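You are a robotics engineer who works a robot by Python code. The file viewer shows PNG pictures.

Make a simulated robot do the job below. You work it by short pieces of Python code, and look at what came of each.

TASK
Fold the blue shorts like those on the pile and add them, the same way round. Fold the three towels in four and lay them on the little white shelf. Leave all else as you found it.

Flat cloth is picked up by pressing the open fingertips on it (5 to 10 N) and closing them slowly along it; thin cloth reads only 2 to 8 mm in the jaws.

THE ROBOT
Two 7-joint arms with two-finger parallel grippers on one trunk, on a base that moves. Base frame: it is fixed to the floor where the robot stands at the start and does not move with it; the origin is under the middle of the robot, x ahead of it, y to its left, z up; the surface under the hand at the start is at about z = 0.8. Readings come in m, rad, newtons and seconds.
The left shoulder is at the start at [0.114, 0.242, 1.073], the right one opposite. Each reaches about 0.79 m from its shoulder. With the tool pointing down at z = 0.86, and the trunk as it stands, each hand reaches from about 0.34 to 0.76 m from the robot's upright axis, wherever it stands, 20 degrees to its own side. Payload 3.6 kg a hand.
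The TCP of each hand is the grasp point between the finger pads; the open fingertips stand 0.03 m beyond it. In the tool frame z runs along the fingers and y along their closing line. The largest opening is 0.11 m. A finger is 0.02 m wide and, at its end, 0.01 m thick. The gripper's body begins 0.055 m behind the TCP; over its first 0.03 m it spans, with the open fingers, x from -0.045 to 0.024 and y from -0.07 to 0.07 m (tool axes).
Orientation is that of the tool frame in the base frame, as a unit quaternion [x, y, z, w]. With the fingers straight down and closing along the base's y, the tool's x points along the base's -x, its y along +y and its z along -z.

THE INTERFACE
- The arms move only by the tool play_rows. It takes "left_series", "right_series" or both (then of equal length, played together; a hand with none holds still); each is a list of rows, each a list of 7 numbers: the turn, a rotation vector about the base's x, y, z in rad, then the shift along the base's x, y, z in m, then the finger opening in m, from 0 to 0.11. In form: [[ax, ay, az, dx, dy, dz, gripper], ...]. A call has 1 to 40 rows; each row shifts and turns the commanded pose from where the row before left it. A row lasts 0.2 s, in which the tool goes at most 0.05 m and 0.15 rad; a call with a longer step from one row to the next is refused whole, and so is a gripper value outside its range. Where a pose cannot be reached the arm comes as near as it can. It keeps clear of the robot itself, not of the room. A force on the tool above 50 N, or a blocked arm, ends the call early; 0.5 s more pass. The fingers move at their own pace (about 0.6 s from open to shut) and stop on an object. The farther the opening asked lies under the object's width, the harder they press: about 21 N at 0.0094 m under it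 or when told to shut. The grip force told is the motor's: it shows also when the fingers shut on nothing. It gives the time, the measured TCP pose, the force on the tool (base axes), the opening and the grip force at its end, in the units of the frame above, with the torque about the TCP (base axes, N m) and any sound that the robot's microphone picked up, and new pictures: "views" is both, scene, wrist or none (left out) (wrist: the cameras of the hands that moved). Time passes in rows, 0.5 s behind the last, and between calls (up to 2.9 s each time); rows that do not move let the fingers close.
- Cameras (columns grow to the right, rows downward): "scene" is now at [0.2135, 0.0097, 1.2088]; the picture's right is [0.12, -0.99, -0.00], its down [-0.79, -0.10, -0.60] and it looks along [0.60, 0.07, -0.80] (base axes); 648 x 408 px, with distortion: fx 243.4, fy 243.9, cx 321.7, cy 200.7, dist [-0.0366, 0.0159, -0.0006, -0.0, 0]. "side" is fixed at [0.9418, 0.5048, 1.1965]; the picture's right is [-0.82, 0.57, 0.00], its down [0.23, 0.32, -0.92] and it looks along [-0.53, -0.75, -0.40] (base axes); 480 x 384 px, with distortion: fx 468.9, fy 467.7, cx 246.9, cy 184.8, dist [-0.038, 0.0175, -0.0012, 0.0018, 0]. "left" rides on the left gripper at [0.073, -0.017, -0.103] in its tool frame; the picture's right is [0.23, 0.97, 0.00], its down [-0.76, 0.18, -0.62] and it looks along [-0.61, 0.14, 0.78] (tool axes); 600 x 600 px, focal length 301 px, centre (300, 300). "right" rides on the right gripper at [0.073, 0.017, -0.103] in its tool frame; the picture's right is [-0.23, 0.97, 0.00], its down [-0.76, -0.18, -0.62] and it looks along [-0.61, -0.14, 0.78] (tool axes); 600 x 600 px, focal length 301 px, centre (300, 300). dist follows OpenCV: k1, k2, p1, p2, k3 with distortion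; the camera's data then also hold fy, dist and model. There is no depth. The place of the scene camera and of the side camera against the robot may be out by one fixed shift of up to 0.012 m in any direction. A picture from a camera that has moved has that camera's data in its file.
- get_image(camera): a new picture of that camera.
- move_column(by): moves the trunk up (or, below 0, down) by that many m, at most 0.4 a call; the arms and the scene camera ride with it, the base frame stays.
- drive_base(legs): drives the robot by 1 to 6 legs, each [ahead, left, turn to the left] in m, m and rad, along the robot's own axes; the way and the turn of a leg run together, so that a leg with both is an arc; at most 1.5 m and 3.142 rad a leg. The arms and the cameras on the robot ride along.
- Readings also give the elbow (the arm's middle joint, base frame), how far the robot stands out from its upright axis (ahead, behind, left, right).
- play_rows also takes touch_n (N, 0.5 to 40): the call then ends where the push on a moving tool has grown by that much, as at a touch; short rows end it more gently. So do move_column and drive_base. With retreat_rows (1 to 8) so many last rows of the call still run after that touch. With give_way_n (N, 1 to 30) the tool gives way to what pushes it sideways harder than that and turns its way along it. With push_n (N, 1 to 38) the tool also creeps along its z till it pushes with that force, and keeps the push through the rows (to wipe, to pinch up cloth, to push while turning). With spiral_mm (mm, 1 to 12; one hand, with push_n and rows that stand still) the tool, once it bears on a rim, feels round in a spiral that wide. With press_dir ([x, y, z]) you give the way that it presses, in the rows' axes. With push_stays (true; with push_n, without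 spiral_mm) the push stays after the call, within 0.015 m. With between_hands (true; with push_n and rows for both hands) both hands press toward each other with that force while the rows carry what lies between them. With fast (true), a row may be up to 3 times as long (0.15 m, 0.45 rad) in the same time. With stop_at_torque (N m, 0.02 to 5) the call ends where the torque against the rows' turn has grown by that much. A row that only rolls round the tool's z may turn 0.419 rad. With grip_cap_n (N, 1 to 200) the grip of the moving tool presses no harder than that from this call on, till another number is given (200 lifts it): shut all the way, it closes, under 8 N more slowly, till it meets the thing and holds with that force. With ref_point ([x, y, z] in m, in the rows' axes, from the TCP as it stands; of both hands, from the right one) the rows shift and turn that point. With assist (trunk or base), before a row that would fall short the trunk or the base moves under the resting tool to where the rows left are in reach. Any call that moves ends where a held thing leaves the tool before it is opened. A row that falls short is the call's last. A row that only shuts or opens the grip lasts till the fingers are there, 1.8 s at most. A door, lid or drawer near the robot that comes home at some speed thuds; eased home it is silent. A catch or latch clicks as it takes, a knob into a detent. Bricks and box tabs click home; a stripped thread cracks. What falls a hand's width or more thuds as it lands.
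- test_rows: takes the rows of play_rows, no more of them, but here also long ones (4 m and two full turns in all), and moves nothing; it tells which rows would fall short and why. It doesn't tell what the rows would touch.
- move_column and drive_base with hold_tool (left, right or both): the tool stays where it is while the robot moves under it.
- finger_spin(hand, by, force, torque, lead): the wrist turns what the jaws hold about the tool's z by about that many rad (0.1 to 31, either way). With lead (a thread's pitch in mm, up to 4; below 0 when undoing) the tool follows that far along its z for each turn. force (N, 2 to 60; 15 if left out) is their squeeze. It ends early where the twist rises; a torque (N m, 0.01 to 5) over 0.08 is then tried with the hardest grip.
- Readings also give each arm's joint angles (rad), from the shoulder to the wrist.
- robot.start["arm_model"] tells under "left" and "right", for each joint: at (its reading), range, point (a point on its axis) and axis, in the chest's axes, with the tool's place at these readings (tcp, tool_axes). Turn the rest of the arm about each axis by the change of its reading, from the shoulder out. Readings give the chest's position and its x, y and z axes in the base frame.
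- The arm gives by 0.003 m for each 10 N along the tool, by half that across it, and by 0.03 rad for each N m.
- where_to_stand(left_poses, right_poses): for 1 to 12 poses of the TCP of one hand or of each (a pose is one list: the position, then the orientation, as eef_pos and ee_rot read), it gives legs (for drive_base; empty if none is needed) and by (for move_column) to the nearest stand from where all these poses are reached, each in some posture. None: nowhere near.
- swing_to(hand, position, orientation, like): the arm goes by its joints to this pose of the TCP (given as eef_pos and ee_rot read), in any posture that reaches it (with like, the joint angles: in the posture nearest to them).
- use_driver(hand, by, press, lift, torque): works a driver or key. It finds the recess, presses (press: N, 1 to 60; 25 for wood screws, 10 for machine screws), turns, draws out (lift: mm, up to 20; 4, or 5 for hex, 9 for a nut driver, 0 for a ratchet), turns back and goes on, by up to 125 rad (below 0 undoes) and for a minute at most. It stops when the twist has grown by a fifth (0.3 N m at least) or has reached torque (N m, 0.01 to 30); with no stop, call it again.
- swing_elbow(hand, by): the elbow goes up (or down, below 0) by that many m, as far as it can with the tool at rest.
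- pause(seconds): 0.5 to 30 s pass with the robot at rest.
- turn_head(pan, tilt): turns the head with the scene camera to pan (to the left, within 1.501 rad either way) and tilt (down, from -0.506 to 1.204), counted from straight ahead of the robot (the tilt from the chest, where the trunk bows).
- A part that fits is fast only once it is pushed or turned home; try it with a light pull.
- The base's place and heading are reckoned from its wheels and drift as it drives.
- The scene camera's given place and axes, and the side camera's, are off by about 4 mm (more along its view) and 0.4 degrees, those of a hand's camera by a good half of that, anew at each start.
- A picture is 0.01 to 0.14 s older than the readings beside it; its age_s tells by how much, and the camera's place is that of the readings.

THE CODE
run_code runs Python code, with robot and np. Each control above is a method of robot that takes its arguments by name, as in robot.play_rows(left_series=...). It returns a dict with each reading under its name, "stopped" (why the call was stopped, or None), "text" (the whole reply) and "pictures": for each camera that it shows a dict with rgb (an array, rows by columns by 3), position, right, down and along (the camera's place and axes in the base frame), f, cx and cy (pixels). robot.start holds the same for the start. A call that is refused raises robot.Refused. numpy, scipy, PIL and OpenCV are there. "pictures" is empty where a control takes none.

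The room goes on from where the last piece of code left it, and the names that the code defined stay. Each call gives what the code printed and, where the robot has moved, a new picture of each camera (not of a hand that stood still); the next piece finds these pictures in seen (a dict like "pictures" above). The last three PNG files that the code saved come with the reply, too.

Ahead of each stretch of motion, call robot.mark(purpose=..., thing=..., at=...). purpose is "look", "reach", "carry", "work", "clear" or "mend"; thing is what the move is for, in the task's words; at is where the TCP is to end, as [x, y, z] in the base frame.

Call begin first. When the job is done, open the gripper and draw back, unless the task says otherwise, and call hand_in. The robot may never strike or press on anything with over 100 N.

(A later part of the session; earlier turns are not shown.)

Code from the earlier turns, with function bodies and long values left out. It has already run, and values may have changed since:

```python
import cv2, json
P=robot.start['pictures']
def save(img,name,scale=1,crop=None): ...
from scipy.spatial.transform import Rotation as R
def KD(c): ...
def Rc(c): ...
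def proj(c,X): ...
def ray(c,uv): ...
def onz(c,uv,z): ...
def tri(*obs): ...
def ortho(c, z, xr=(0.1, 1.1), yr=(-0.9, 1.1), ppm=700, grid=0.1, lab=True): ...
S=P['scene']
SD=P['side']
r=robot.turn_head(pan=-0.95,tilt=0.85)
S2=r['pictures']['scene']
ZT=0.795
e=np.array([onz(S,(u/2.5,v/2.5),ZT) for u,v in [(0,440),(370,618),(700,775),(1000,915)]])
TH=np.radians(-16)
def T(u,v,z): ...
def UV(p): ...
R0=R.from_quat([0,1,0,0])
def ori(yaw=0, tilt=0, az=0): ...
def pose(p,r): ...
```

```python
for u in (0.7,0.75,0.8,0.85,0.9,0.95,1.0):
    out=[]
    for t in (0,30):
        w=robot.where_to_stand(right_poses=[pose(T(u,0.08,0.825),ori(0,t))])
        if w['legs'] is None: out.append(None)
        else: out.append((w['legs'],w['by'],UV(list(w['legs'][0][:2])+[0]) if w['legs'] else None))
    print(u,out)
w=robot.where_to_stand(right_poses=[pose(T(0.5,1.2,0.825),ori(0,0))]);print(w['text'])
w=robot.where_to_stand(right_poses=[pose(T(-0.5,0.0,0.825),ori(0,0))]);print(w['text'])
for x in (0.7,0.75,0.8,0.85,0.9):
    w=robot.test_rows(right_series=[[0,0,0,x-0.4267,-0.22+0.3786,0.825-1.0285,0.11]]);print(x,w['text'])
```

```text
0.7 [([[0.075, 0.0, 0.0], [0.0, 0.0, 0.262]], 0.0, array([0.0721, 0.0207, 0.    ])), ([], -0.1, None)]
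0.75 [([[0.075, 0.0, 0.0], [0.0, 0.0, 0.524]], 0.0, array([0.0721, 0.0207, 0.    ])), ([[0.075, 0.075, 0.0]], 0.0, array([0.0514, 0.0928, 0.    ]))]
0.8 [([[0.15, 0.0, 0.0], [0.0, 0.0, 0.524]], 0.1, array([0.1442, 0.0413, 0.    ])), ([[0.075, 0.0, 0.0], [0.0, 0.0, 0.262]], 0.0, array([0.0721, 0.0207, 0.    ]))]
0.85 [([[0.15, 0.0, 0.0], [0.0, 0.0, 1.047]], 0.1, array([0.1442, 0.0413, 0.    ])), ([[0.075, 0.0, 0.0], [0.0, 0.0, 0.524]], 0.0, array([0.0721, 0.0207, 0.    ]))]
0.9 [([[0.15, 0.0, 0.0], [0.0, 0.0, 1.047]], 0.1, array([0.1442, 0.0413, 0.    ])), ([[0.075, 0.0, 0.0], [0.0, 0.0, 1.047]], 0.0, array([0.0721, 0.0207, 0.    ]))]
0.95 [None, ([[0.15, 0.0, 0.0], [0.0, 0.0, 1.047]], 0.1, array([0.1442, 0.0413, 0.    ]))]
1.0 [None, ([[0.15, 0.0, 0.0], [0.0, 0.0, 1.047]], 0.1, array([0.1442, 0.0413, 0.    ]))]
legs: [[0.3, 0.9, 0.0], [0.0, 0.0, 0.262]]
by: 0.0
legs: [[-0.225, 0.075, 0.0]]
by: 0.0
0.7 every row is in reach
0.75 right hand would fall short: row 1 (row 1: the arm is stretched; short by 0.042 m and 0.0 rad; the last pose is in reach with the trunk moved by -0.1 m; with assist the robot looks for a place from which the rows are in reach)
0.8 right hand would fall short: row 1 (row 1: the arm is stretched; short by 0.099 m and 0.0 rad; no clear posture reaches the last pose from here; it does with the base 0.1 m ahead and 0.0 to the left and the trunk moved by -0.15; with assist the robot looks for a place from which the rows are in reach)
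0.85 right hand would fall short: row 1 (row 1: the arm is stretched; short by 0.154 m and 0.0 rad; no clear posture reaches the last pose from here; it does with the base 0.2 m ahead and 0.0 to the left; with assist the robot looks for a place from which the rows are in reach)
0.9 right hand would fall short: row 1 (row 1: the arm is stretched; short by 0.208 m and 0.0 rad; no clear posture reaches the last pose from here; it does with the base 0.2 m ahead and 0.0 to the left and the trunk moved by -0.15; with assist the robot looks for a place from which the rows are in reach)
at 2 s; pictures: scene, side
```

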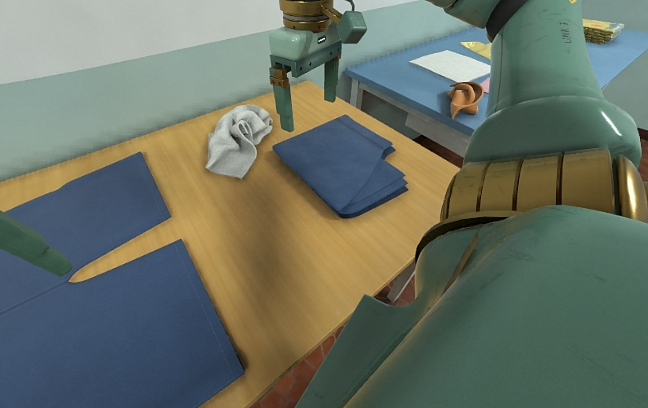

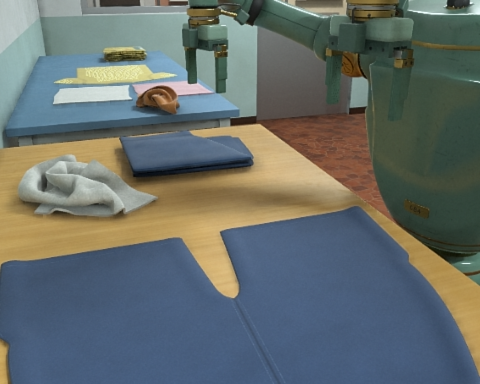

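```python
def vert(c,uv_bot,uv_top,z=ZT):
    b=onz(c,uv_bot,z); d=ray(c,uv_top); o=np.array(c['position'])
    t=np.dot(b[:2]-o[:2],d[:2])/np.dot(d[:2],d[:2]); return b,o+t*d
b,t=vert(S,(548/2.5,268/2.5),(513/2.5,190/2.5)); print(UV(b),UV(t))
b,t=vert(S,(212/2.5,180/2.5),(160/2.5,108/2.5)); print(UV(b),UV(t))
for z in (0.90,0.92,0.94):
    print(z,[UV(onz(S,(a/2.5,b/2.5),z)) for a,b in [(506,180),(116,86),(338,8)]])
def orthoT(c,z,ur=(0.2,1.05),vr=(-0.6,1.3),ppm=800,grid=0.1):
    H=int((ur[1]-ur[0])*ppm);W=int((vr[1]-vr[0])*ppm)
    us=ur[1]-(np.arange(H)+.5)/ppm; vs=vr[1]-(np.arange(W)+.5)/ppm
    U,V=np.meshgrid(us,vs,indexing='ij')
    X=T(U.ravel(),V.ravel(),np.full(U.size,z)).T
    uv=proj(c,X).astype(np.float32)
    im=cv2.remap(np.ascontiguousarray(c['rgb']).astype(np.uint8),uv[:,0].reshape(H,W),uv[:,1].reshape(H,W),cv2.INTER_CUBIC)
    if grid:
        ov=im.copy()
        xs=np.arange(np.ceil(ur[0]/grid-1e-6)*grid,ur[1],grid); ys=np.arange(np.ceil(vr[0]/grid-1e-6)*grid,vr[1],grid)
        for x in xs:
            r=int(round((ur[1]-x)*ppm)); cv2.line(ov,(0,r),(W,r),(255,255,255),1)
        for y in ys:
            q=int(round((vr[1]-y)*ppm)); cv2.line(ov,(q,0),(q,H),(255,255,255),1)
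        im=cv2.addWeighted(ov,0.25,im,0.75,0)
        for x in xs:
            r=int((ur[1]-x)*ppm); cv2.putText(im,'%.2f'%x,(2,r-2),0,0.45,(255,255,0),1)
        for y in ys:
            q=int((vr[1]-y)*ppm); cv2.putText(im,'%.2f'%y,(q+2,12),0,0.45,(255,255,0),1)
    return im
save(orthoT(S,0.798,(0.2,1.05),(-0.1,0.75),1300,0.05),'a.png')
save(orthoT(S2,0.818,(0.3,0.8),(-0.65,-0.1),2000,0.05),'b.png')
```

```text
[0.6919 0.6117 0.795 ] [0.6871 0.6159 0.8905]
[0.6892 1.2088 0.795 ] [0.6931 1.2071 0.8851]
0.9 [array([0.6876, 0.6214, 0.9   ]), array([0.6938, 1.2721, 0.9   ]), array([1.0688, 1.2936, 0.9   ])]
0.92 [array([0.6562, 0.5855, 0.92  ]), array([0.662 , 1.1941, 0.92  ]), array([1.0127, 1.2143, 0.92  ])]
0.94 [array([0.6248, 0.5497, 0.94  ]), array([0.6302, 1.1161, 0.94  ]), array([0.9566, 1.1349, 0.94  ])]
at 2 s; pictures: a.png, b.png
```

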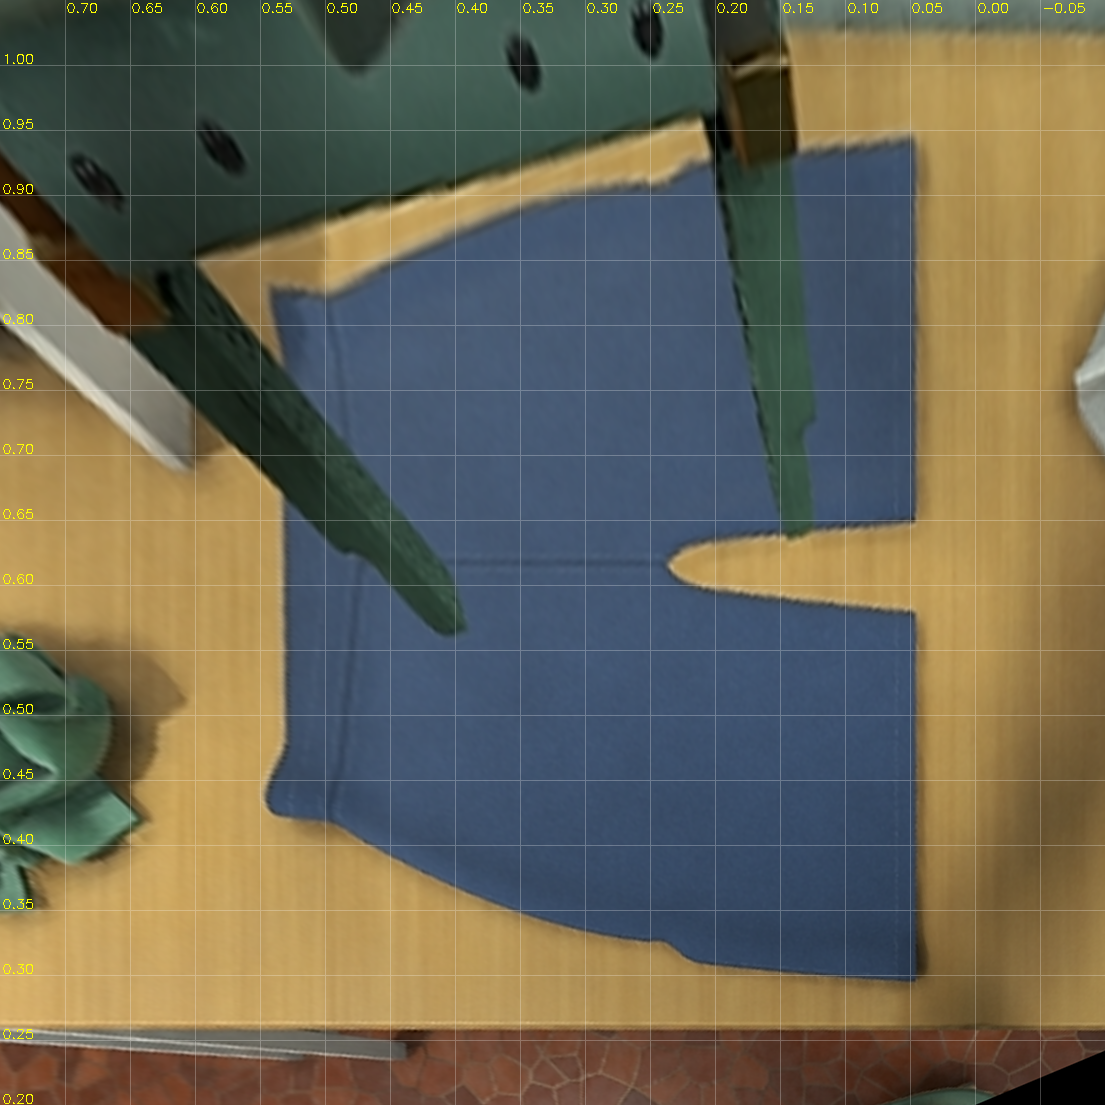

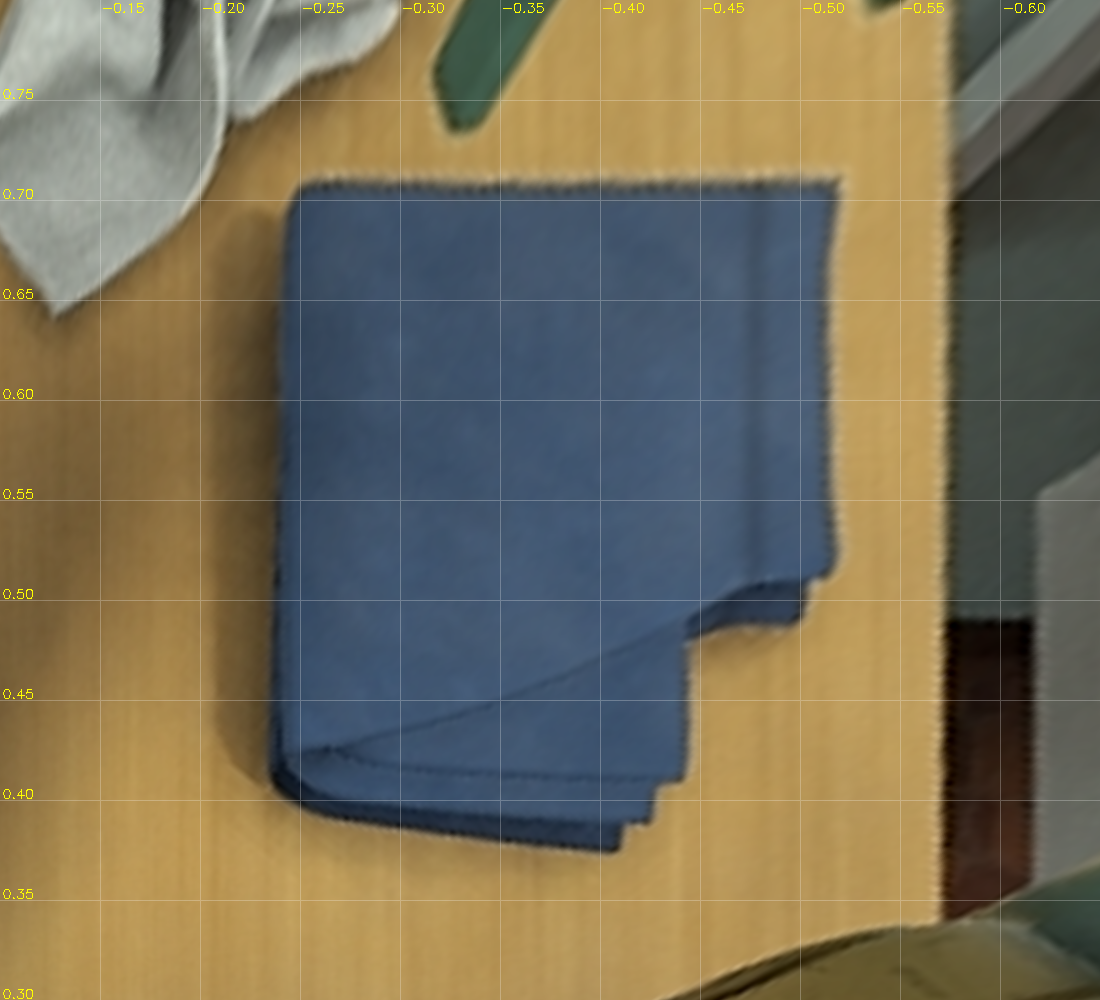

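```python
ST={}
def upd(r):
    for k,v in r.items():
        if k not in('pictures','text'): ST[k]=v
    return r
upd(robot.start)
def brief(r):
    upd(r)
    s='t=%.1f stop=%s'%(r.get('clock',0),r.get('stopped'))
    for h in('left','right'):
        if h+'_eef_pos' in r:
            s+='\n %s uvz=%s F=%s w=%.4f gf=%.1f'%(h,UV(r[h+'_eef_pos']),np.array(r[h+'_ft_force']),r[h+'_width'],r[h+'_finger_force'])
    b=r.get('robot x, y, heading')
    if b is not None: s+='\n base uv=%s head=%.1f chest=%s'%(UV([b[0],b[1],0])[:2],np.degrees(b[2]-TH),r.get('chest position'))
    extra=[k for k in r if k not in robot.start]
    for k in extra: s+='\n %s: %s'%(k,r[k])
    print(s); return r
robot.mark(purpose="reach",thing="blue shorts",at=list(T(0.92,0.10,0.83)))
r=brief(robot.move_column(by=0.1)); print(r['chest axes'],r['stands out'])
for t in (0,10,15,20,25):
    w=robot.where_to_stand(left_poses=[pose(T(0.825,0.48,0.825),ori(0,t))],right_poses=[pose(T(0.92,0.10,0.825),ori(0,t))])
    print(t,w['legs'],w['by'])
```

```text
t=3.5 stop=None
 left uvz=[0.3804 0.1536 1.1605] F=[ 0.1  0.3 -0.1] w=0.1100 gf=0.1
 right uvz=[ 0.5149 -0.2463  1.1276] F=[ 0.1 -0.3  0.2] w=0.1100 gf=0.0
 base uv=[0.0012 0.0024] head=16.2 chest=[0.0574, -0.0004, 1.1776]
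[[0.9876, 0.0, -0.1569], [0.0, 1.0, 0.0002], [0.1569, -0.0002, 0.9876]] [0.48, 0.27, 0.38, 0.6]
0 None None
10 None None
15 None None
20 None None
25 None None
at 3 s; pictures: scene, right, left, side
```

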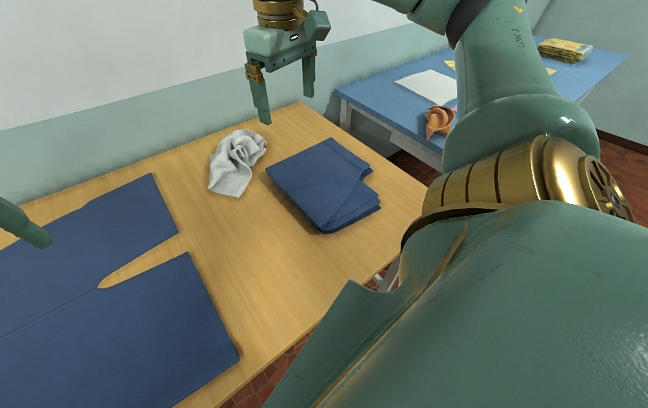

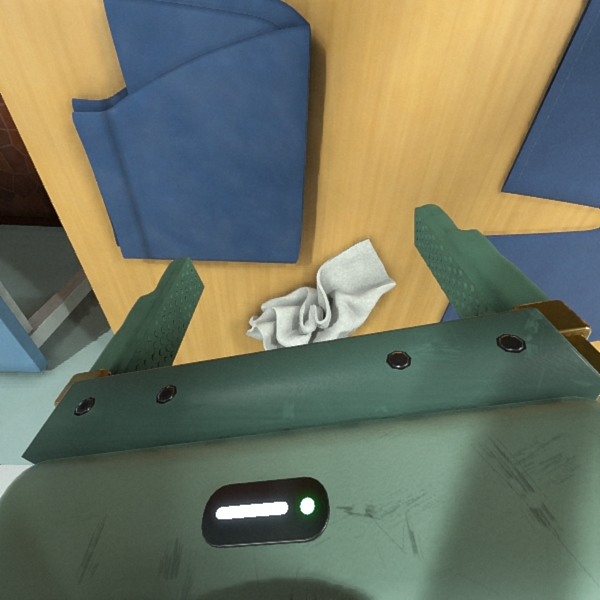

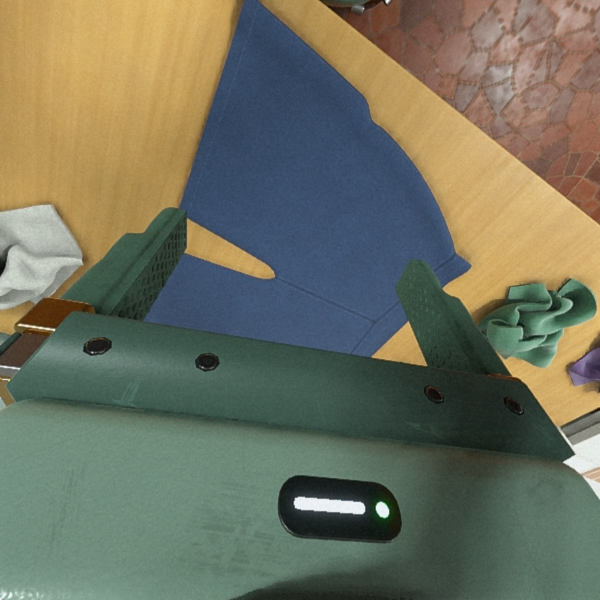

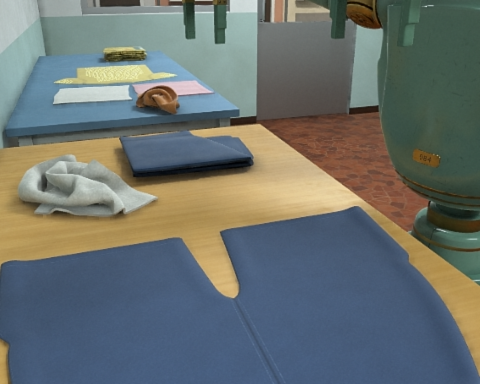

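```python
def stand(w):
    if w['legs'] is None: return None
    x,y,h=ST['robot x, y, heading']
    for a,l,t in w['legs']:
        x+=a*np.cos(h)-l*np.sin(h); y+=a*np.sin(h)+l*np.cos(h); h+=t
    return np.round(list(UV([x,y,0])[:2])+[np.degrees(h-TH),w['by']],3)
for t in (30,35,40,45):
    w=robot.where_to_stand(left_poses=[pose(T(0.825,0.48,0.825),ori(0,t))],right_poses=[pose(T(0.92,0.10,0.825),ori(0,t))])
    print(t,stand(w))
for dv in (-0.3,-0.2,-0.1,0.1):
  for du in (0,0.03):
    w=robot.where_to_stand(left_poses=[pose(T(0.825+du,0.48+dv,0.825),ori(0,35))],right_poses=[pose(T(0.92+du,0.10+dv,0.825),ori(0,35))])
    print(dv,du,stand(w))
SD2=seen['side']
save(SD2['rgb'],'a.png',4,(300,0,480,330))
```

```text
30 None
35 [ 0.175  0.209 16.229  0.   ]
40 [ 0.175  0.209 16.229  0.   ]
45 [ 0.175  0.209 16.229  0.   ]
-0.3 0 None
-0.3 0.03 None
-0.2 0 None
-0.2 0.03 None
-0.1 0 None
-0.1 0.03 None
0.1 0 None
0.1 0.03 None
at 3 s; pictures: scene, side, a.png
```

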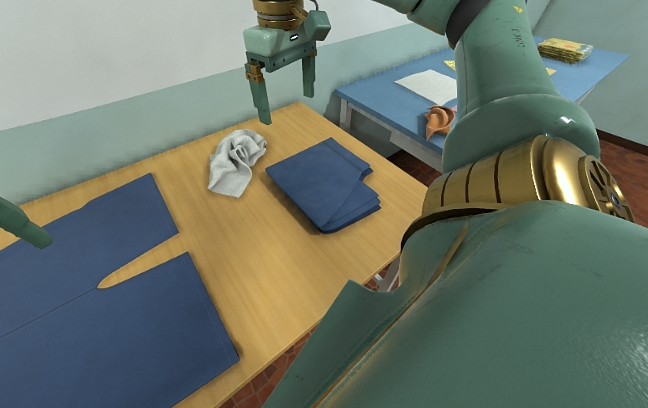

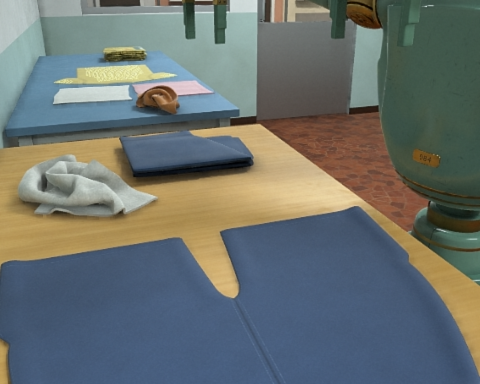

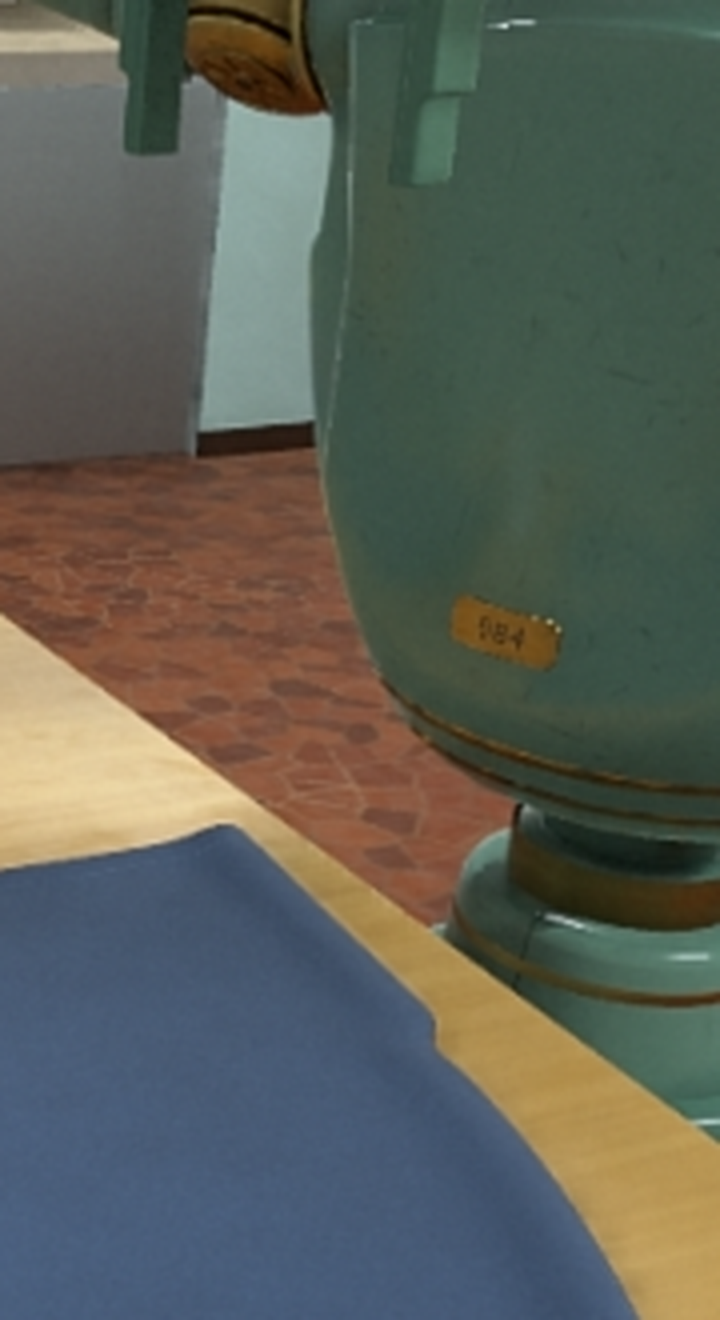

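```python
from scipy.interpolate import PchipInterpolator, CubicSpline
from scipy.spatial.transform import Slerp
def cur(h): return np.array(ST[h+'_eef_pos'],float),R.from_quat(ST[h+'_ee_rot'])
GR={'left':0.11,'right':0.11}
def mkrows(W,v=0.04,w=0.12,ease=True,start=None,minrows=1):
    # W: hand -> list of (pos,rot,grip); same number of waypoints for both hands
    D={}
    for h,wp in W.items():
        p0,r0=(start[h][:2] if start else cur(h)); g0=start[h][2] if start else GR[h]
        ps=[p0];rs=[r0];gs=[g0]
        for p,r,g in wp:
            ps.append(ps[-1] if p is None else np.array(p,float)); rs.append(rs[-1] if r is None else r); gs.append(gs[-1] if g is None else g)
        D[h]=(np.array(ps),R.concatenate(rs),np.array(gs))
    n=len(next(iter(D.values()))[0])
    seg=np.array([max(max(np.linalg.norm(D[h][0][i+1]-D[h][0][i])/v,(D[h][1][i+1]*D[h][1][i].inv()).magnitude()/w,1e-3) for h in D) for i in range(n-1)])
    t=np.r_[0,np.cumsum(seg)]; s=np.linspace(0,t[-1],600); s[-1]=t[-1]
    F={h:(PchipInterpolator(t,D[h][0]),Slerp(t,D[h][1])) for h in D}
    c=np.zeros(len(s)-1)
    for h in D:
        p=F[h][0](s); r=F[h][1](s)
        c=np.maximum(c,np.maximum(np.linalg.norm(np.diff(p,axis=0),axis=1)/v,(r[1:]*r[:-1].inv()).magnitude()/w))
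    C=np.r_[0,np.cumsum(c+1e-9)]
    N=max(minrows,int(np.ceil(C[-1]+(1.0 if ease and C[-1]>2 else 0))))
    wt=np.ones(N)
    if ease and N>2: wt[0]=wt[-1]=0.5
    q=np.r_[0,np.cumsum(wt)]/wt.sum()*C[-1]
    ss=np.clip(np.interp(q,C,s),0,t[-1])
    out={}
    for h in D:
        p=F[h][0](ss); r=F[h][1](ss); g=np.interp(ss,t,D[h][2])
        out[h]=np.c_[(r[1:]*r[:-1].inv()).as_rotvec(),np.diff(p,axis=0),np.clip(g[1:],0,0.11)]
    return out
def play(rows,quiet=False,**kw):
    n=len(next(iter(rows.values()))); k=int(np.ceil(n/40)); idx=np.array_split(np.arange(n),k)
    for j,ii in enumerate(idx):
        a={h+'_series':np.array(rows[h])[ii].tolist() for h in rows}
        kk=dict(kw)
        if j<k-1: kk.pop('views',None)
        r=robot.play_rows(**a,**kk); upd(r)
        for h in rows: GR[h]=float(np.array(rows[h])[ii][-1,6])
        if r['stopped']: break
    if not quiet: brief(r)
    return r
def test(rows):
    n=len(next(iter(rows.values())))
    if n>40:
        rr={}
        for h in rows:
            a=np.array(rows[h]); o=[]
            for ii in np.array_split(np.arange(n),40):
                q=R.identity()
                for i in ii: q=R.from_rotvec(a[i,:3])*q
                o.append(np.r_[q.as_rotvec(),a[ii,3:6].sum(0),a[ii[-1],6]])
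            rr[h]=np.array(o)
        rows=rr
    return robot.test_rows(**{h+'_series':np.array(rows[h]).tolist() for h in rows})['text']
def go(W,v=0.04,w=0.12,check=True,ease=True,minrows=1,**kw):
    rows=mkrows(W,v,w,ease,minrows=minrows)
    if check:
        t=test(rows)
        if 'every row is in reach' not in t: print('NOT MOVED:',t); raise RuntimeError('reach')
    return play(rows,**kw)
def leg_to(u,v,hd):
    x,y,h=ST['robot x, y, heading']; p=T(u,v,0); d=p[:2]-[x,y]; dh=np.radians(hd)+TH-h
    # a leg is an arc with constant speeds in the robot's axes
    c,s=np.cos(h),np.sin(h); b=np.array([c*d[0]+s*d[1],-s*d[0]+c*d[1]])
    if abs(dh)>1e-4:
        V=np.array([[np.sin(dh),-(1-np.cos(dh))],[1-np.cos(dh),np.sin(dh)]])/dh; b=np.linalg.solve(V,b)
    return [float(b[0]),float(b[1]),float(dh)]
def test_from(base,W,v=0.04,w=0.12,start=None):
    # test waypoints as if the base stood at base=(u,v,heading)
    x,y,h=ST['robot x, y, heading']; pb=T(base[0],base[1],0); hb=np.radians(base[2])+TH
    Rr=R.from_euler('z',h-hb); f=lambda p:Rr.apply(np.array(p)-pb)+np.array([x,y,0])
    W2={k:[(None if p is None else f(p),None if r is None else Rr*r,g) for p,r,g in wp] for k,wp in W.items()}
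    return test(mkrows(W2,v,w))
for b in [(0.17,0.25,14),(0.16,0.25,14),(0.15,0.25,14),(0.17,0.22,16)]:
  for t in (20,25,30,35):
    print(b,t,test_from(b,{'left':[(T(0.80,0.48,0.9),ori(0,t),0.05),(T(0.815,0.48,0.822),ori(0,t),0.05)],'right':[(T(0.88,0.10,0.9),ori(0,t),0.05),(T(0.915,0.10,0.822),ori(0,t),0.05)]})[:260])
```

```text
(0.17, 0.25, 14) 20 every row is in reach
(0.17, 0.25, 14) 25 every row is in reach
(0.17, 0.25, 14) 30 every row is in reach
(0.17, 0.25, 14) 35 every row is in reach
(0.16, 0.25, 14) 20 every row is in reach
(0.16, 0.25, 14) 25 every row is in reach
(0.16, 0.25, 14) 30 every row is in reach
(0.16, 0.25, 14) 35 every row is in reach
(0.15, 0.25, 14) 20 left hand would fall short: row 14 (row 14: the arm is stretched; short by 0.014 m and 0.0 rad; the last pose is in reach with the trunk moved by -0.1 m; with assist the robot looks for a place from which the rows are in reach)
(0.15, 0.25, 14) 25 every row is in reach
(0.15, 0.25, 14) 30 every row is in reach
(0.15, 0.25, 14) 35 every row is in reach
(0.17, 0.22, 16) 20 every row is in reach
(0.17, 0.22, 16) 25 every row is in reach
(0.17, 0.22, 16) 30 every row is in reach
(0.17, 0.22, 16) 35 every row is in reach
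at 3 s; pictures: scene, side
```

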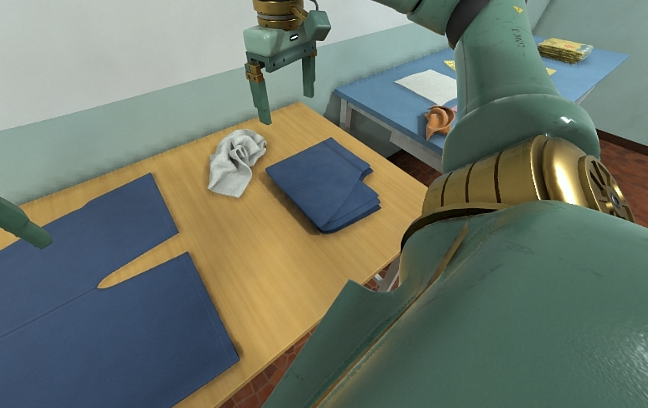

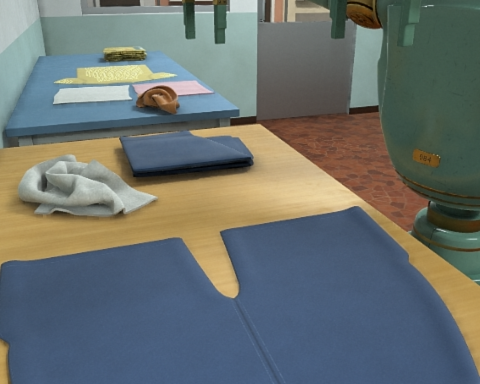

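```python
robot.mark(purpose="reach",thing="blue shorts",at=list(T(0.92,0.10,0.83)))
l=leg_to(0.16,0.25,13); print(l)
r=brief(robot.drive_base(legs=[l]))
r=robot.turn_head(pan=-0.15,tilt=0.95); upd(r)
S=r['pictures']['scene']
save(S['rgb'],'a.png',2.5)
save(orthoT(S,0.798,(0.2,1.05),(-0.1,0.75),1300,0.05),'b.png')
```

```text
[0.21617963232950274, 0.19952417980330284, -0.05635987755982988]
t=6.6 stop=None
 left uvz=[0.5471 0.3855 1.1617] F=[ 0.1  0.3 -0.4] w=0.1100 gf=0.0
 right uvz=[ 0.6618 -0.0201  1.1288] F=[ 0.4  0.4 -0.2] w=0.1100 gf=0.1
 base uv=[0.1584 0.2484] head=13.4 chest=[0.28, 0.1944, 1.1776]
at 8 s; pictures: scene, right, left, side, a.png, b.png
```

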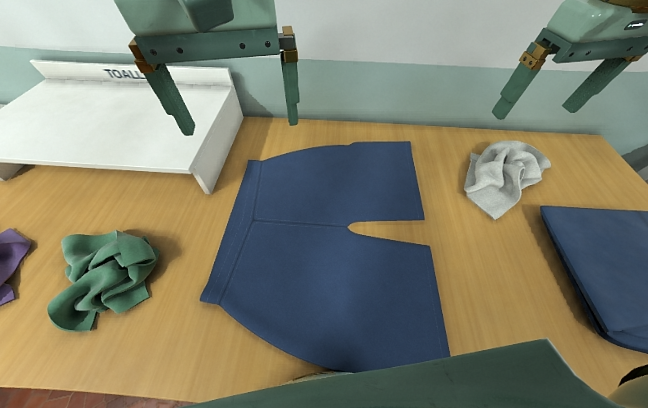

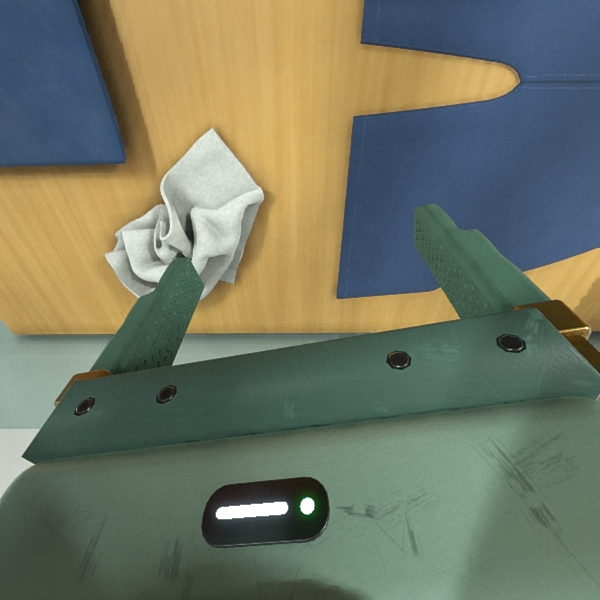

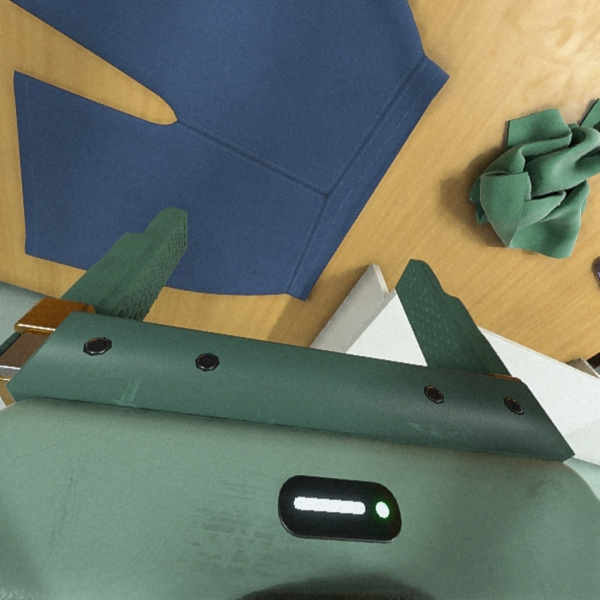

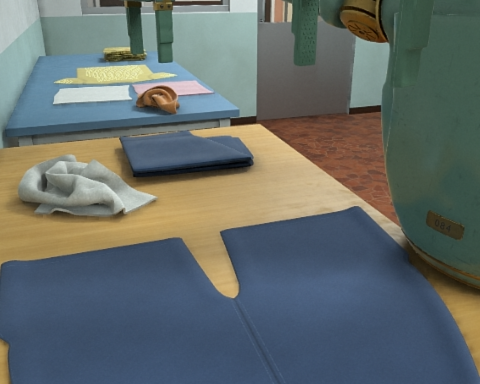

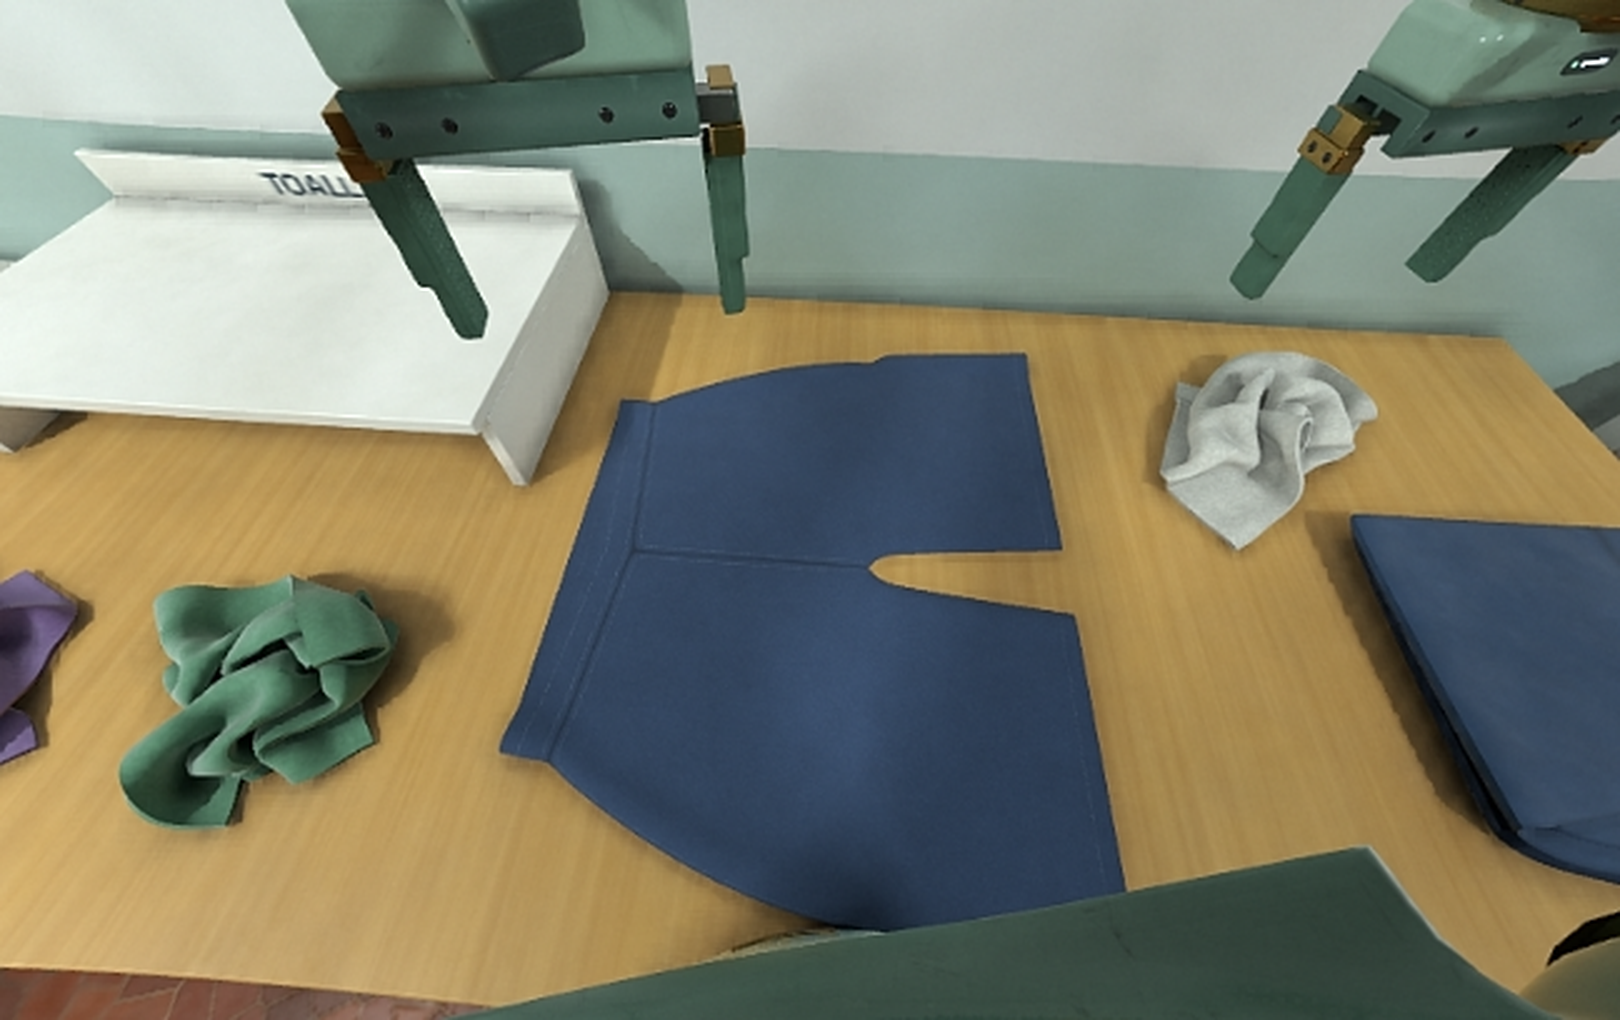

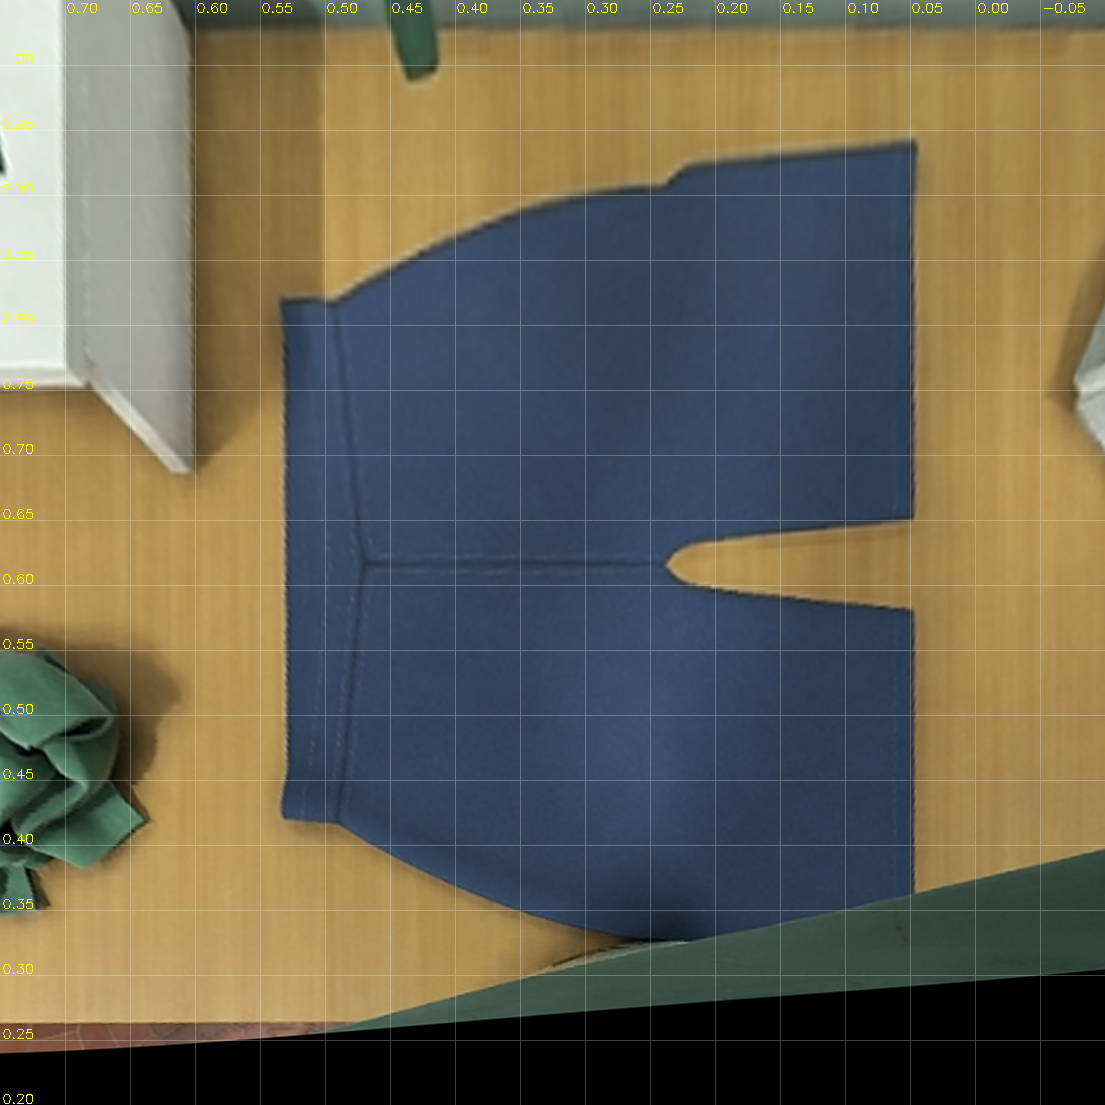

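```python
robot.mark(purpose="reach",thing="blue shorts",at=list(T(0.913,0.09,0.85)))
o=ori(0,22)
r=go({'left':[(T(0.775,0.485,0.93),o,0.05),(T(0.797,0.49,0.852),o,0.05)],'right':[(T(0.885,0.085,0.93),o,0.05),(T(0.912,0.09,0.852),o,0.05)]},views='both')
def tips(h,g=None):
    p,rr=cur(h); g=ST[h+'_width'] if g is None else g
    return [p+rr.apply([x,s*y,0.03]) for s in(-1,1) for x,y in((-0.01,g/2),(0.01,g/2),(0.01,g/2+0.01),(-0.01,g/2+0.01))]
def orthoH(h,c,z=0.798,half=0.12,ppm=3500,cen=None):
    p=UV(cur(h)[0]) if cen is None else cen; ur=(p[0]-half,p[0]+half);vr=(p[1]-half,p[1]+half)
    im=orthoT(c,z,ur,vr,ppm,0.02)
    q=np.array([UV(t) for t in tips(h)]); px=np.c_[(vr[1]-q[:,1])*ppm,(ur[1]-q[:,0])*ppm].astype(np.int32)
    cv2.polylines(im,[px[:4],px[4:]],True,(255,0,0),2); return im
save(np.hstack([orthoH('left',r['pictures']['left'])[:830,:830],orthoH('right',r['pictures']['right'])[:830,:830]]),'a.png')
```

```text
t=11.0 stop=None
 left uvz=[0.7967 0.4906 0.8521] F=[ 0.1  0.2 -0.2] w=0.0503 gf=0.0
 right uvz=[0.9112 0.0903 0.8522] F=[0.2 0.  0. ] w=0.0503 gf=0.1
 base uv=[0.1582 0.2481] head=13.4 chest=[0.2789, 0.1936, 1.1785]
 left joints allow a turn about the tool's z of: [3.84, -2.094]
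 right joints allow a turn about the tool's z of: [2.094, -3.84]
at 11 s; pictures: scene, right, left, side, a.png
```

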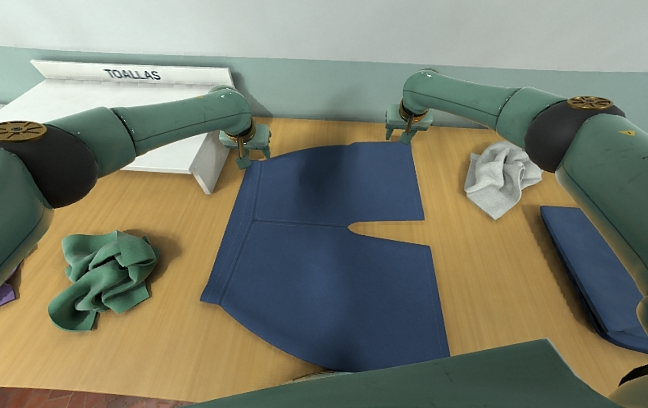

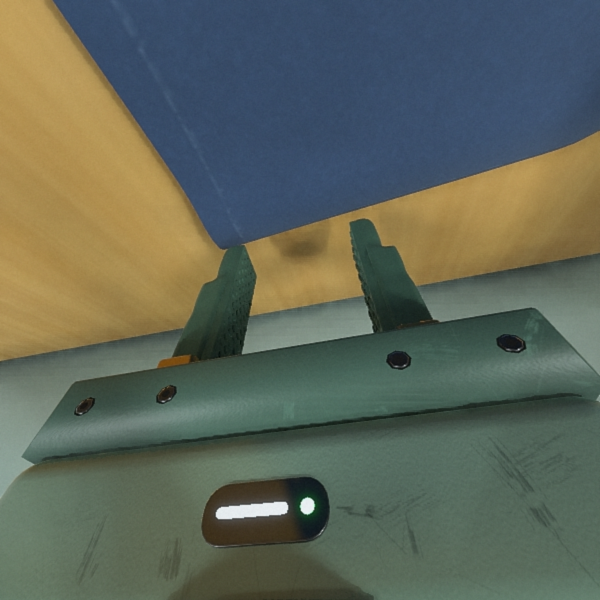

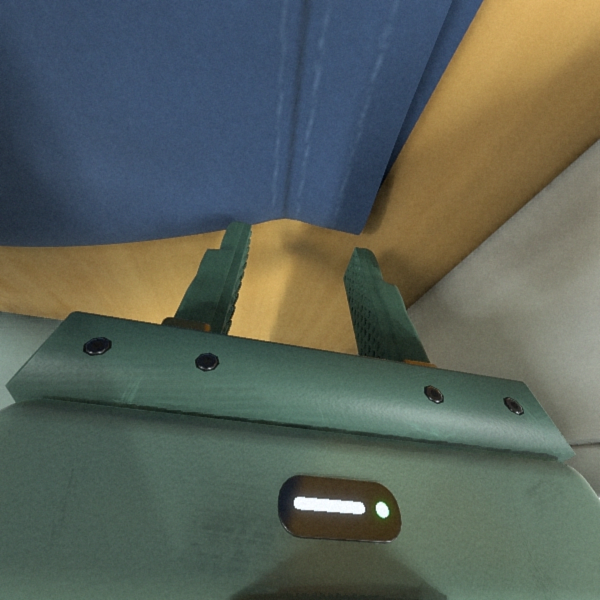

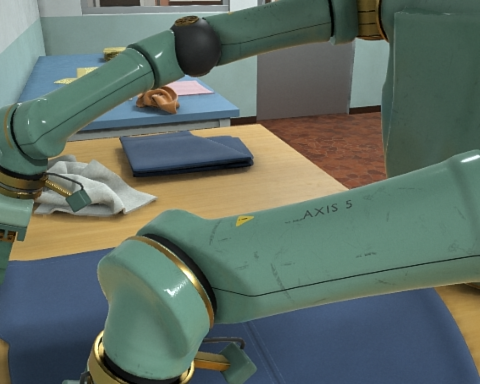

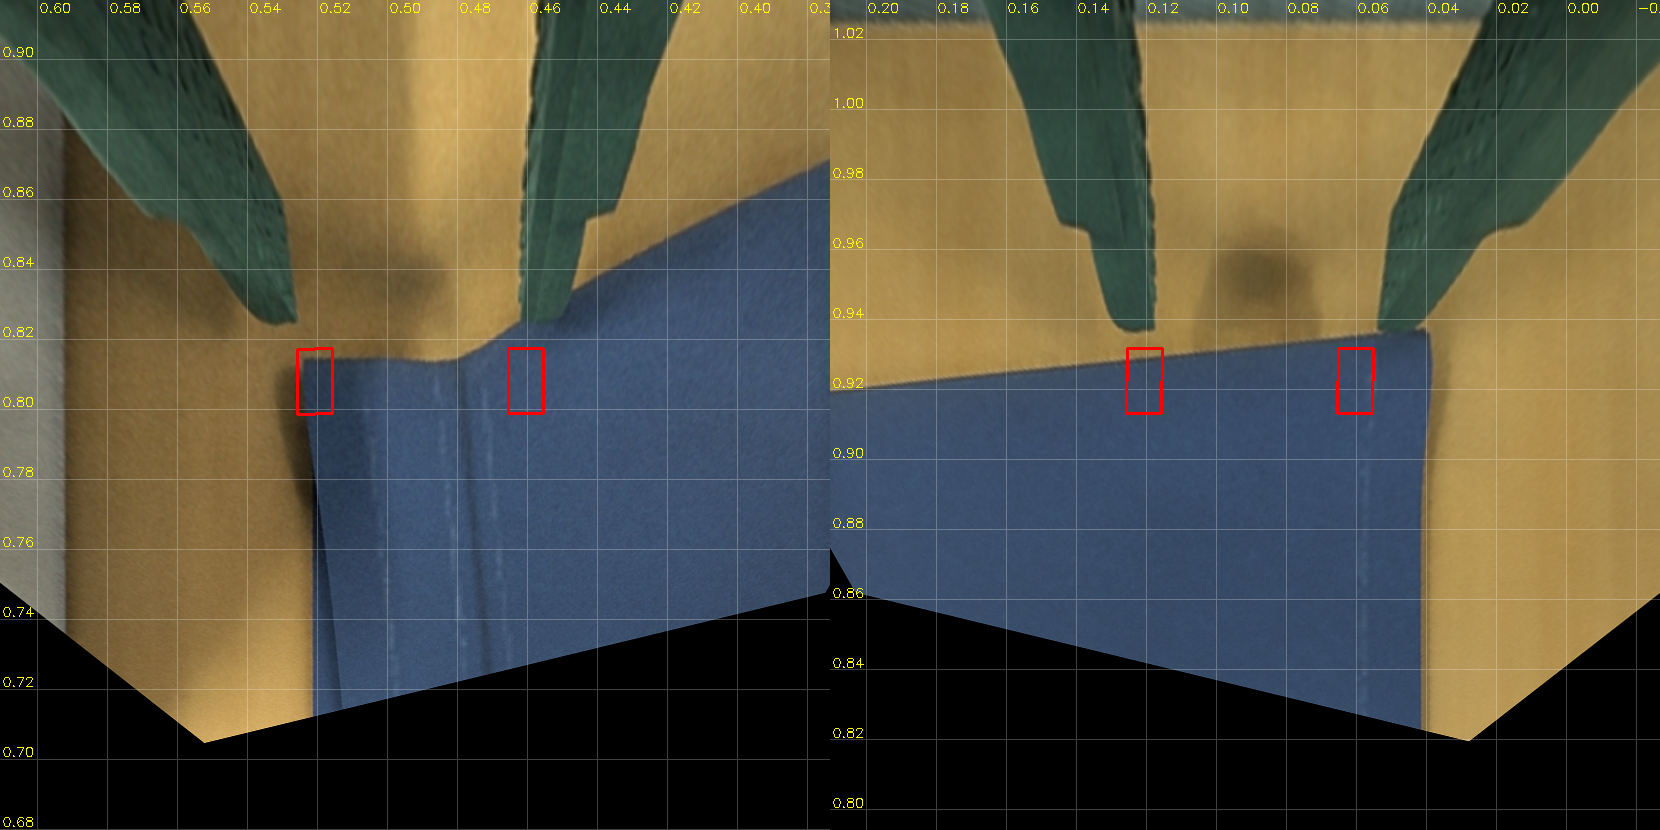

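```python
robot.mark(purpose="reach",thing="blue shorts",at=list(T(0.911,0.085,0.828)))
r=go({'left':[(T(0.795,0.479,0.838),o,0.05),(T(0.795,0.479,0.822),o,0.05)],'right':[(T(0.911,0.085,0.838),o,0.05),(T(0.911,0.085,0.822),o,0.05)]},v=0.008,touch_n=3)
```

```text
t=12.7 stop=stopped in row 5 (right hand): the force on the tool changed by as much as was asked; the commanded pose now lies on the row's line, as far along as the tool got
 left uvz=[0.795  0.479  0.8373] F=[-0.3  0.4  0.1] w=0.0503 gf=0.2
 right uvz=[0.912  0.0852 0.8378] F=[0.2 0.2 0.5] w=0.0503 gf=0.0
 base uv=[0.1582 0.2481] head=13.4 chest=[0.2788, 0.1937, 1.1784]
 left joints allow a turn about the tool's z of: [3.84, -2.094]
 right joints allow a turn about the tool's z of: [2.094, -3.84]
 stopped in row 5 (right hand): the force on the tool changed by as much as was asked; the commanded pose now lies on the row's line, as far along as the tool got
at 13 s; pictures: scene, right, left, side
```

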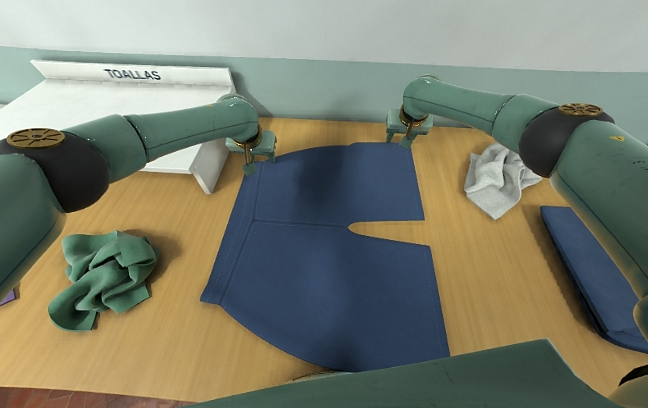

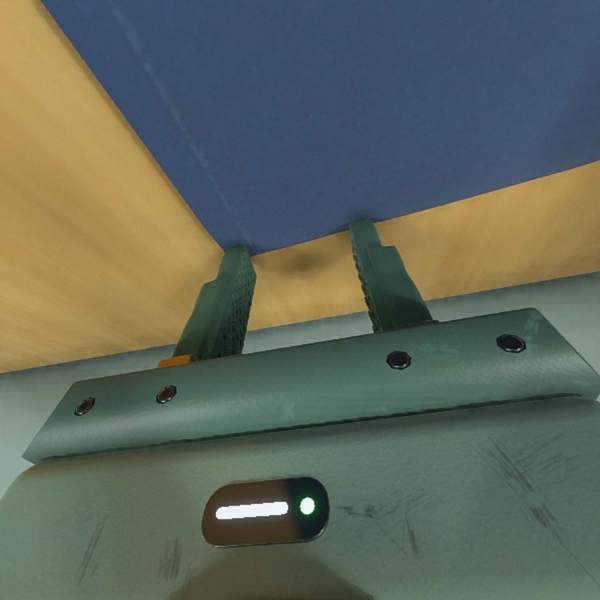

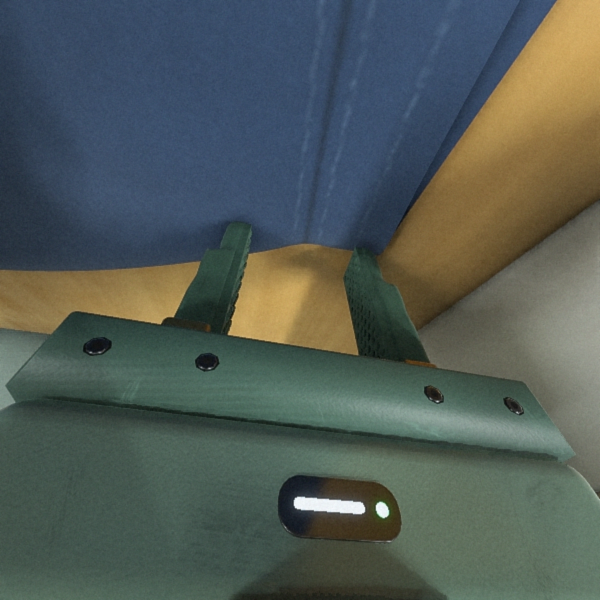

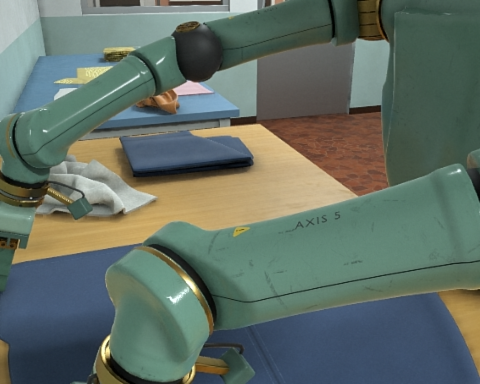

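```python
print([UV(t) for t in tips('right')][:2])
save(np.hstack([orthoH('left',seen['left'],0.805,0.07,6000)[:830,:830],orthoH('right',seen['right'],0.805,0.07,6000)[:830,:830]]),'a.png')
```

```text
[array([0.9324, 0.0599, 0.8138]), array([0.9139, 0.0599, 0.8063])]
at 13 s; pictures: a.png
```

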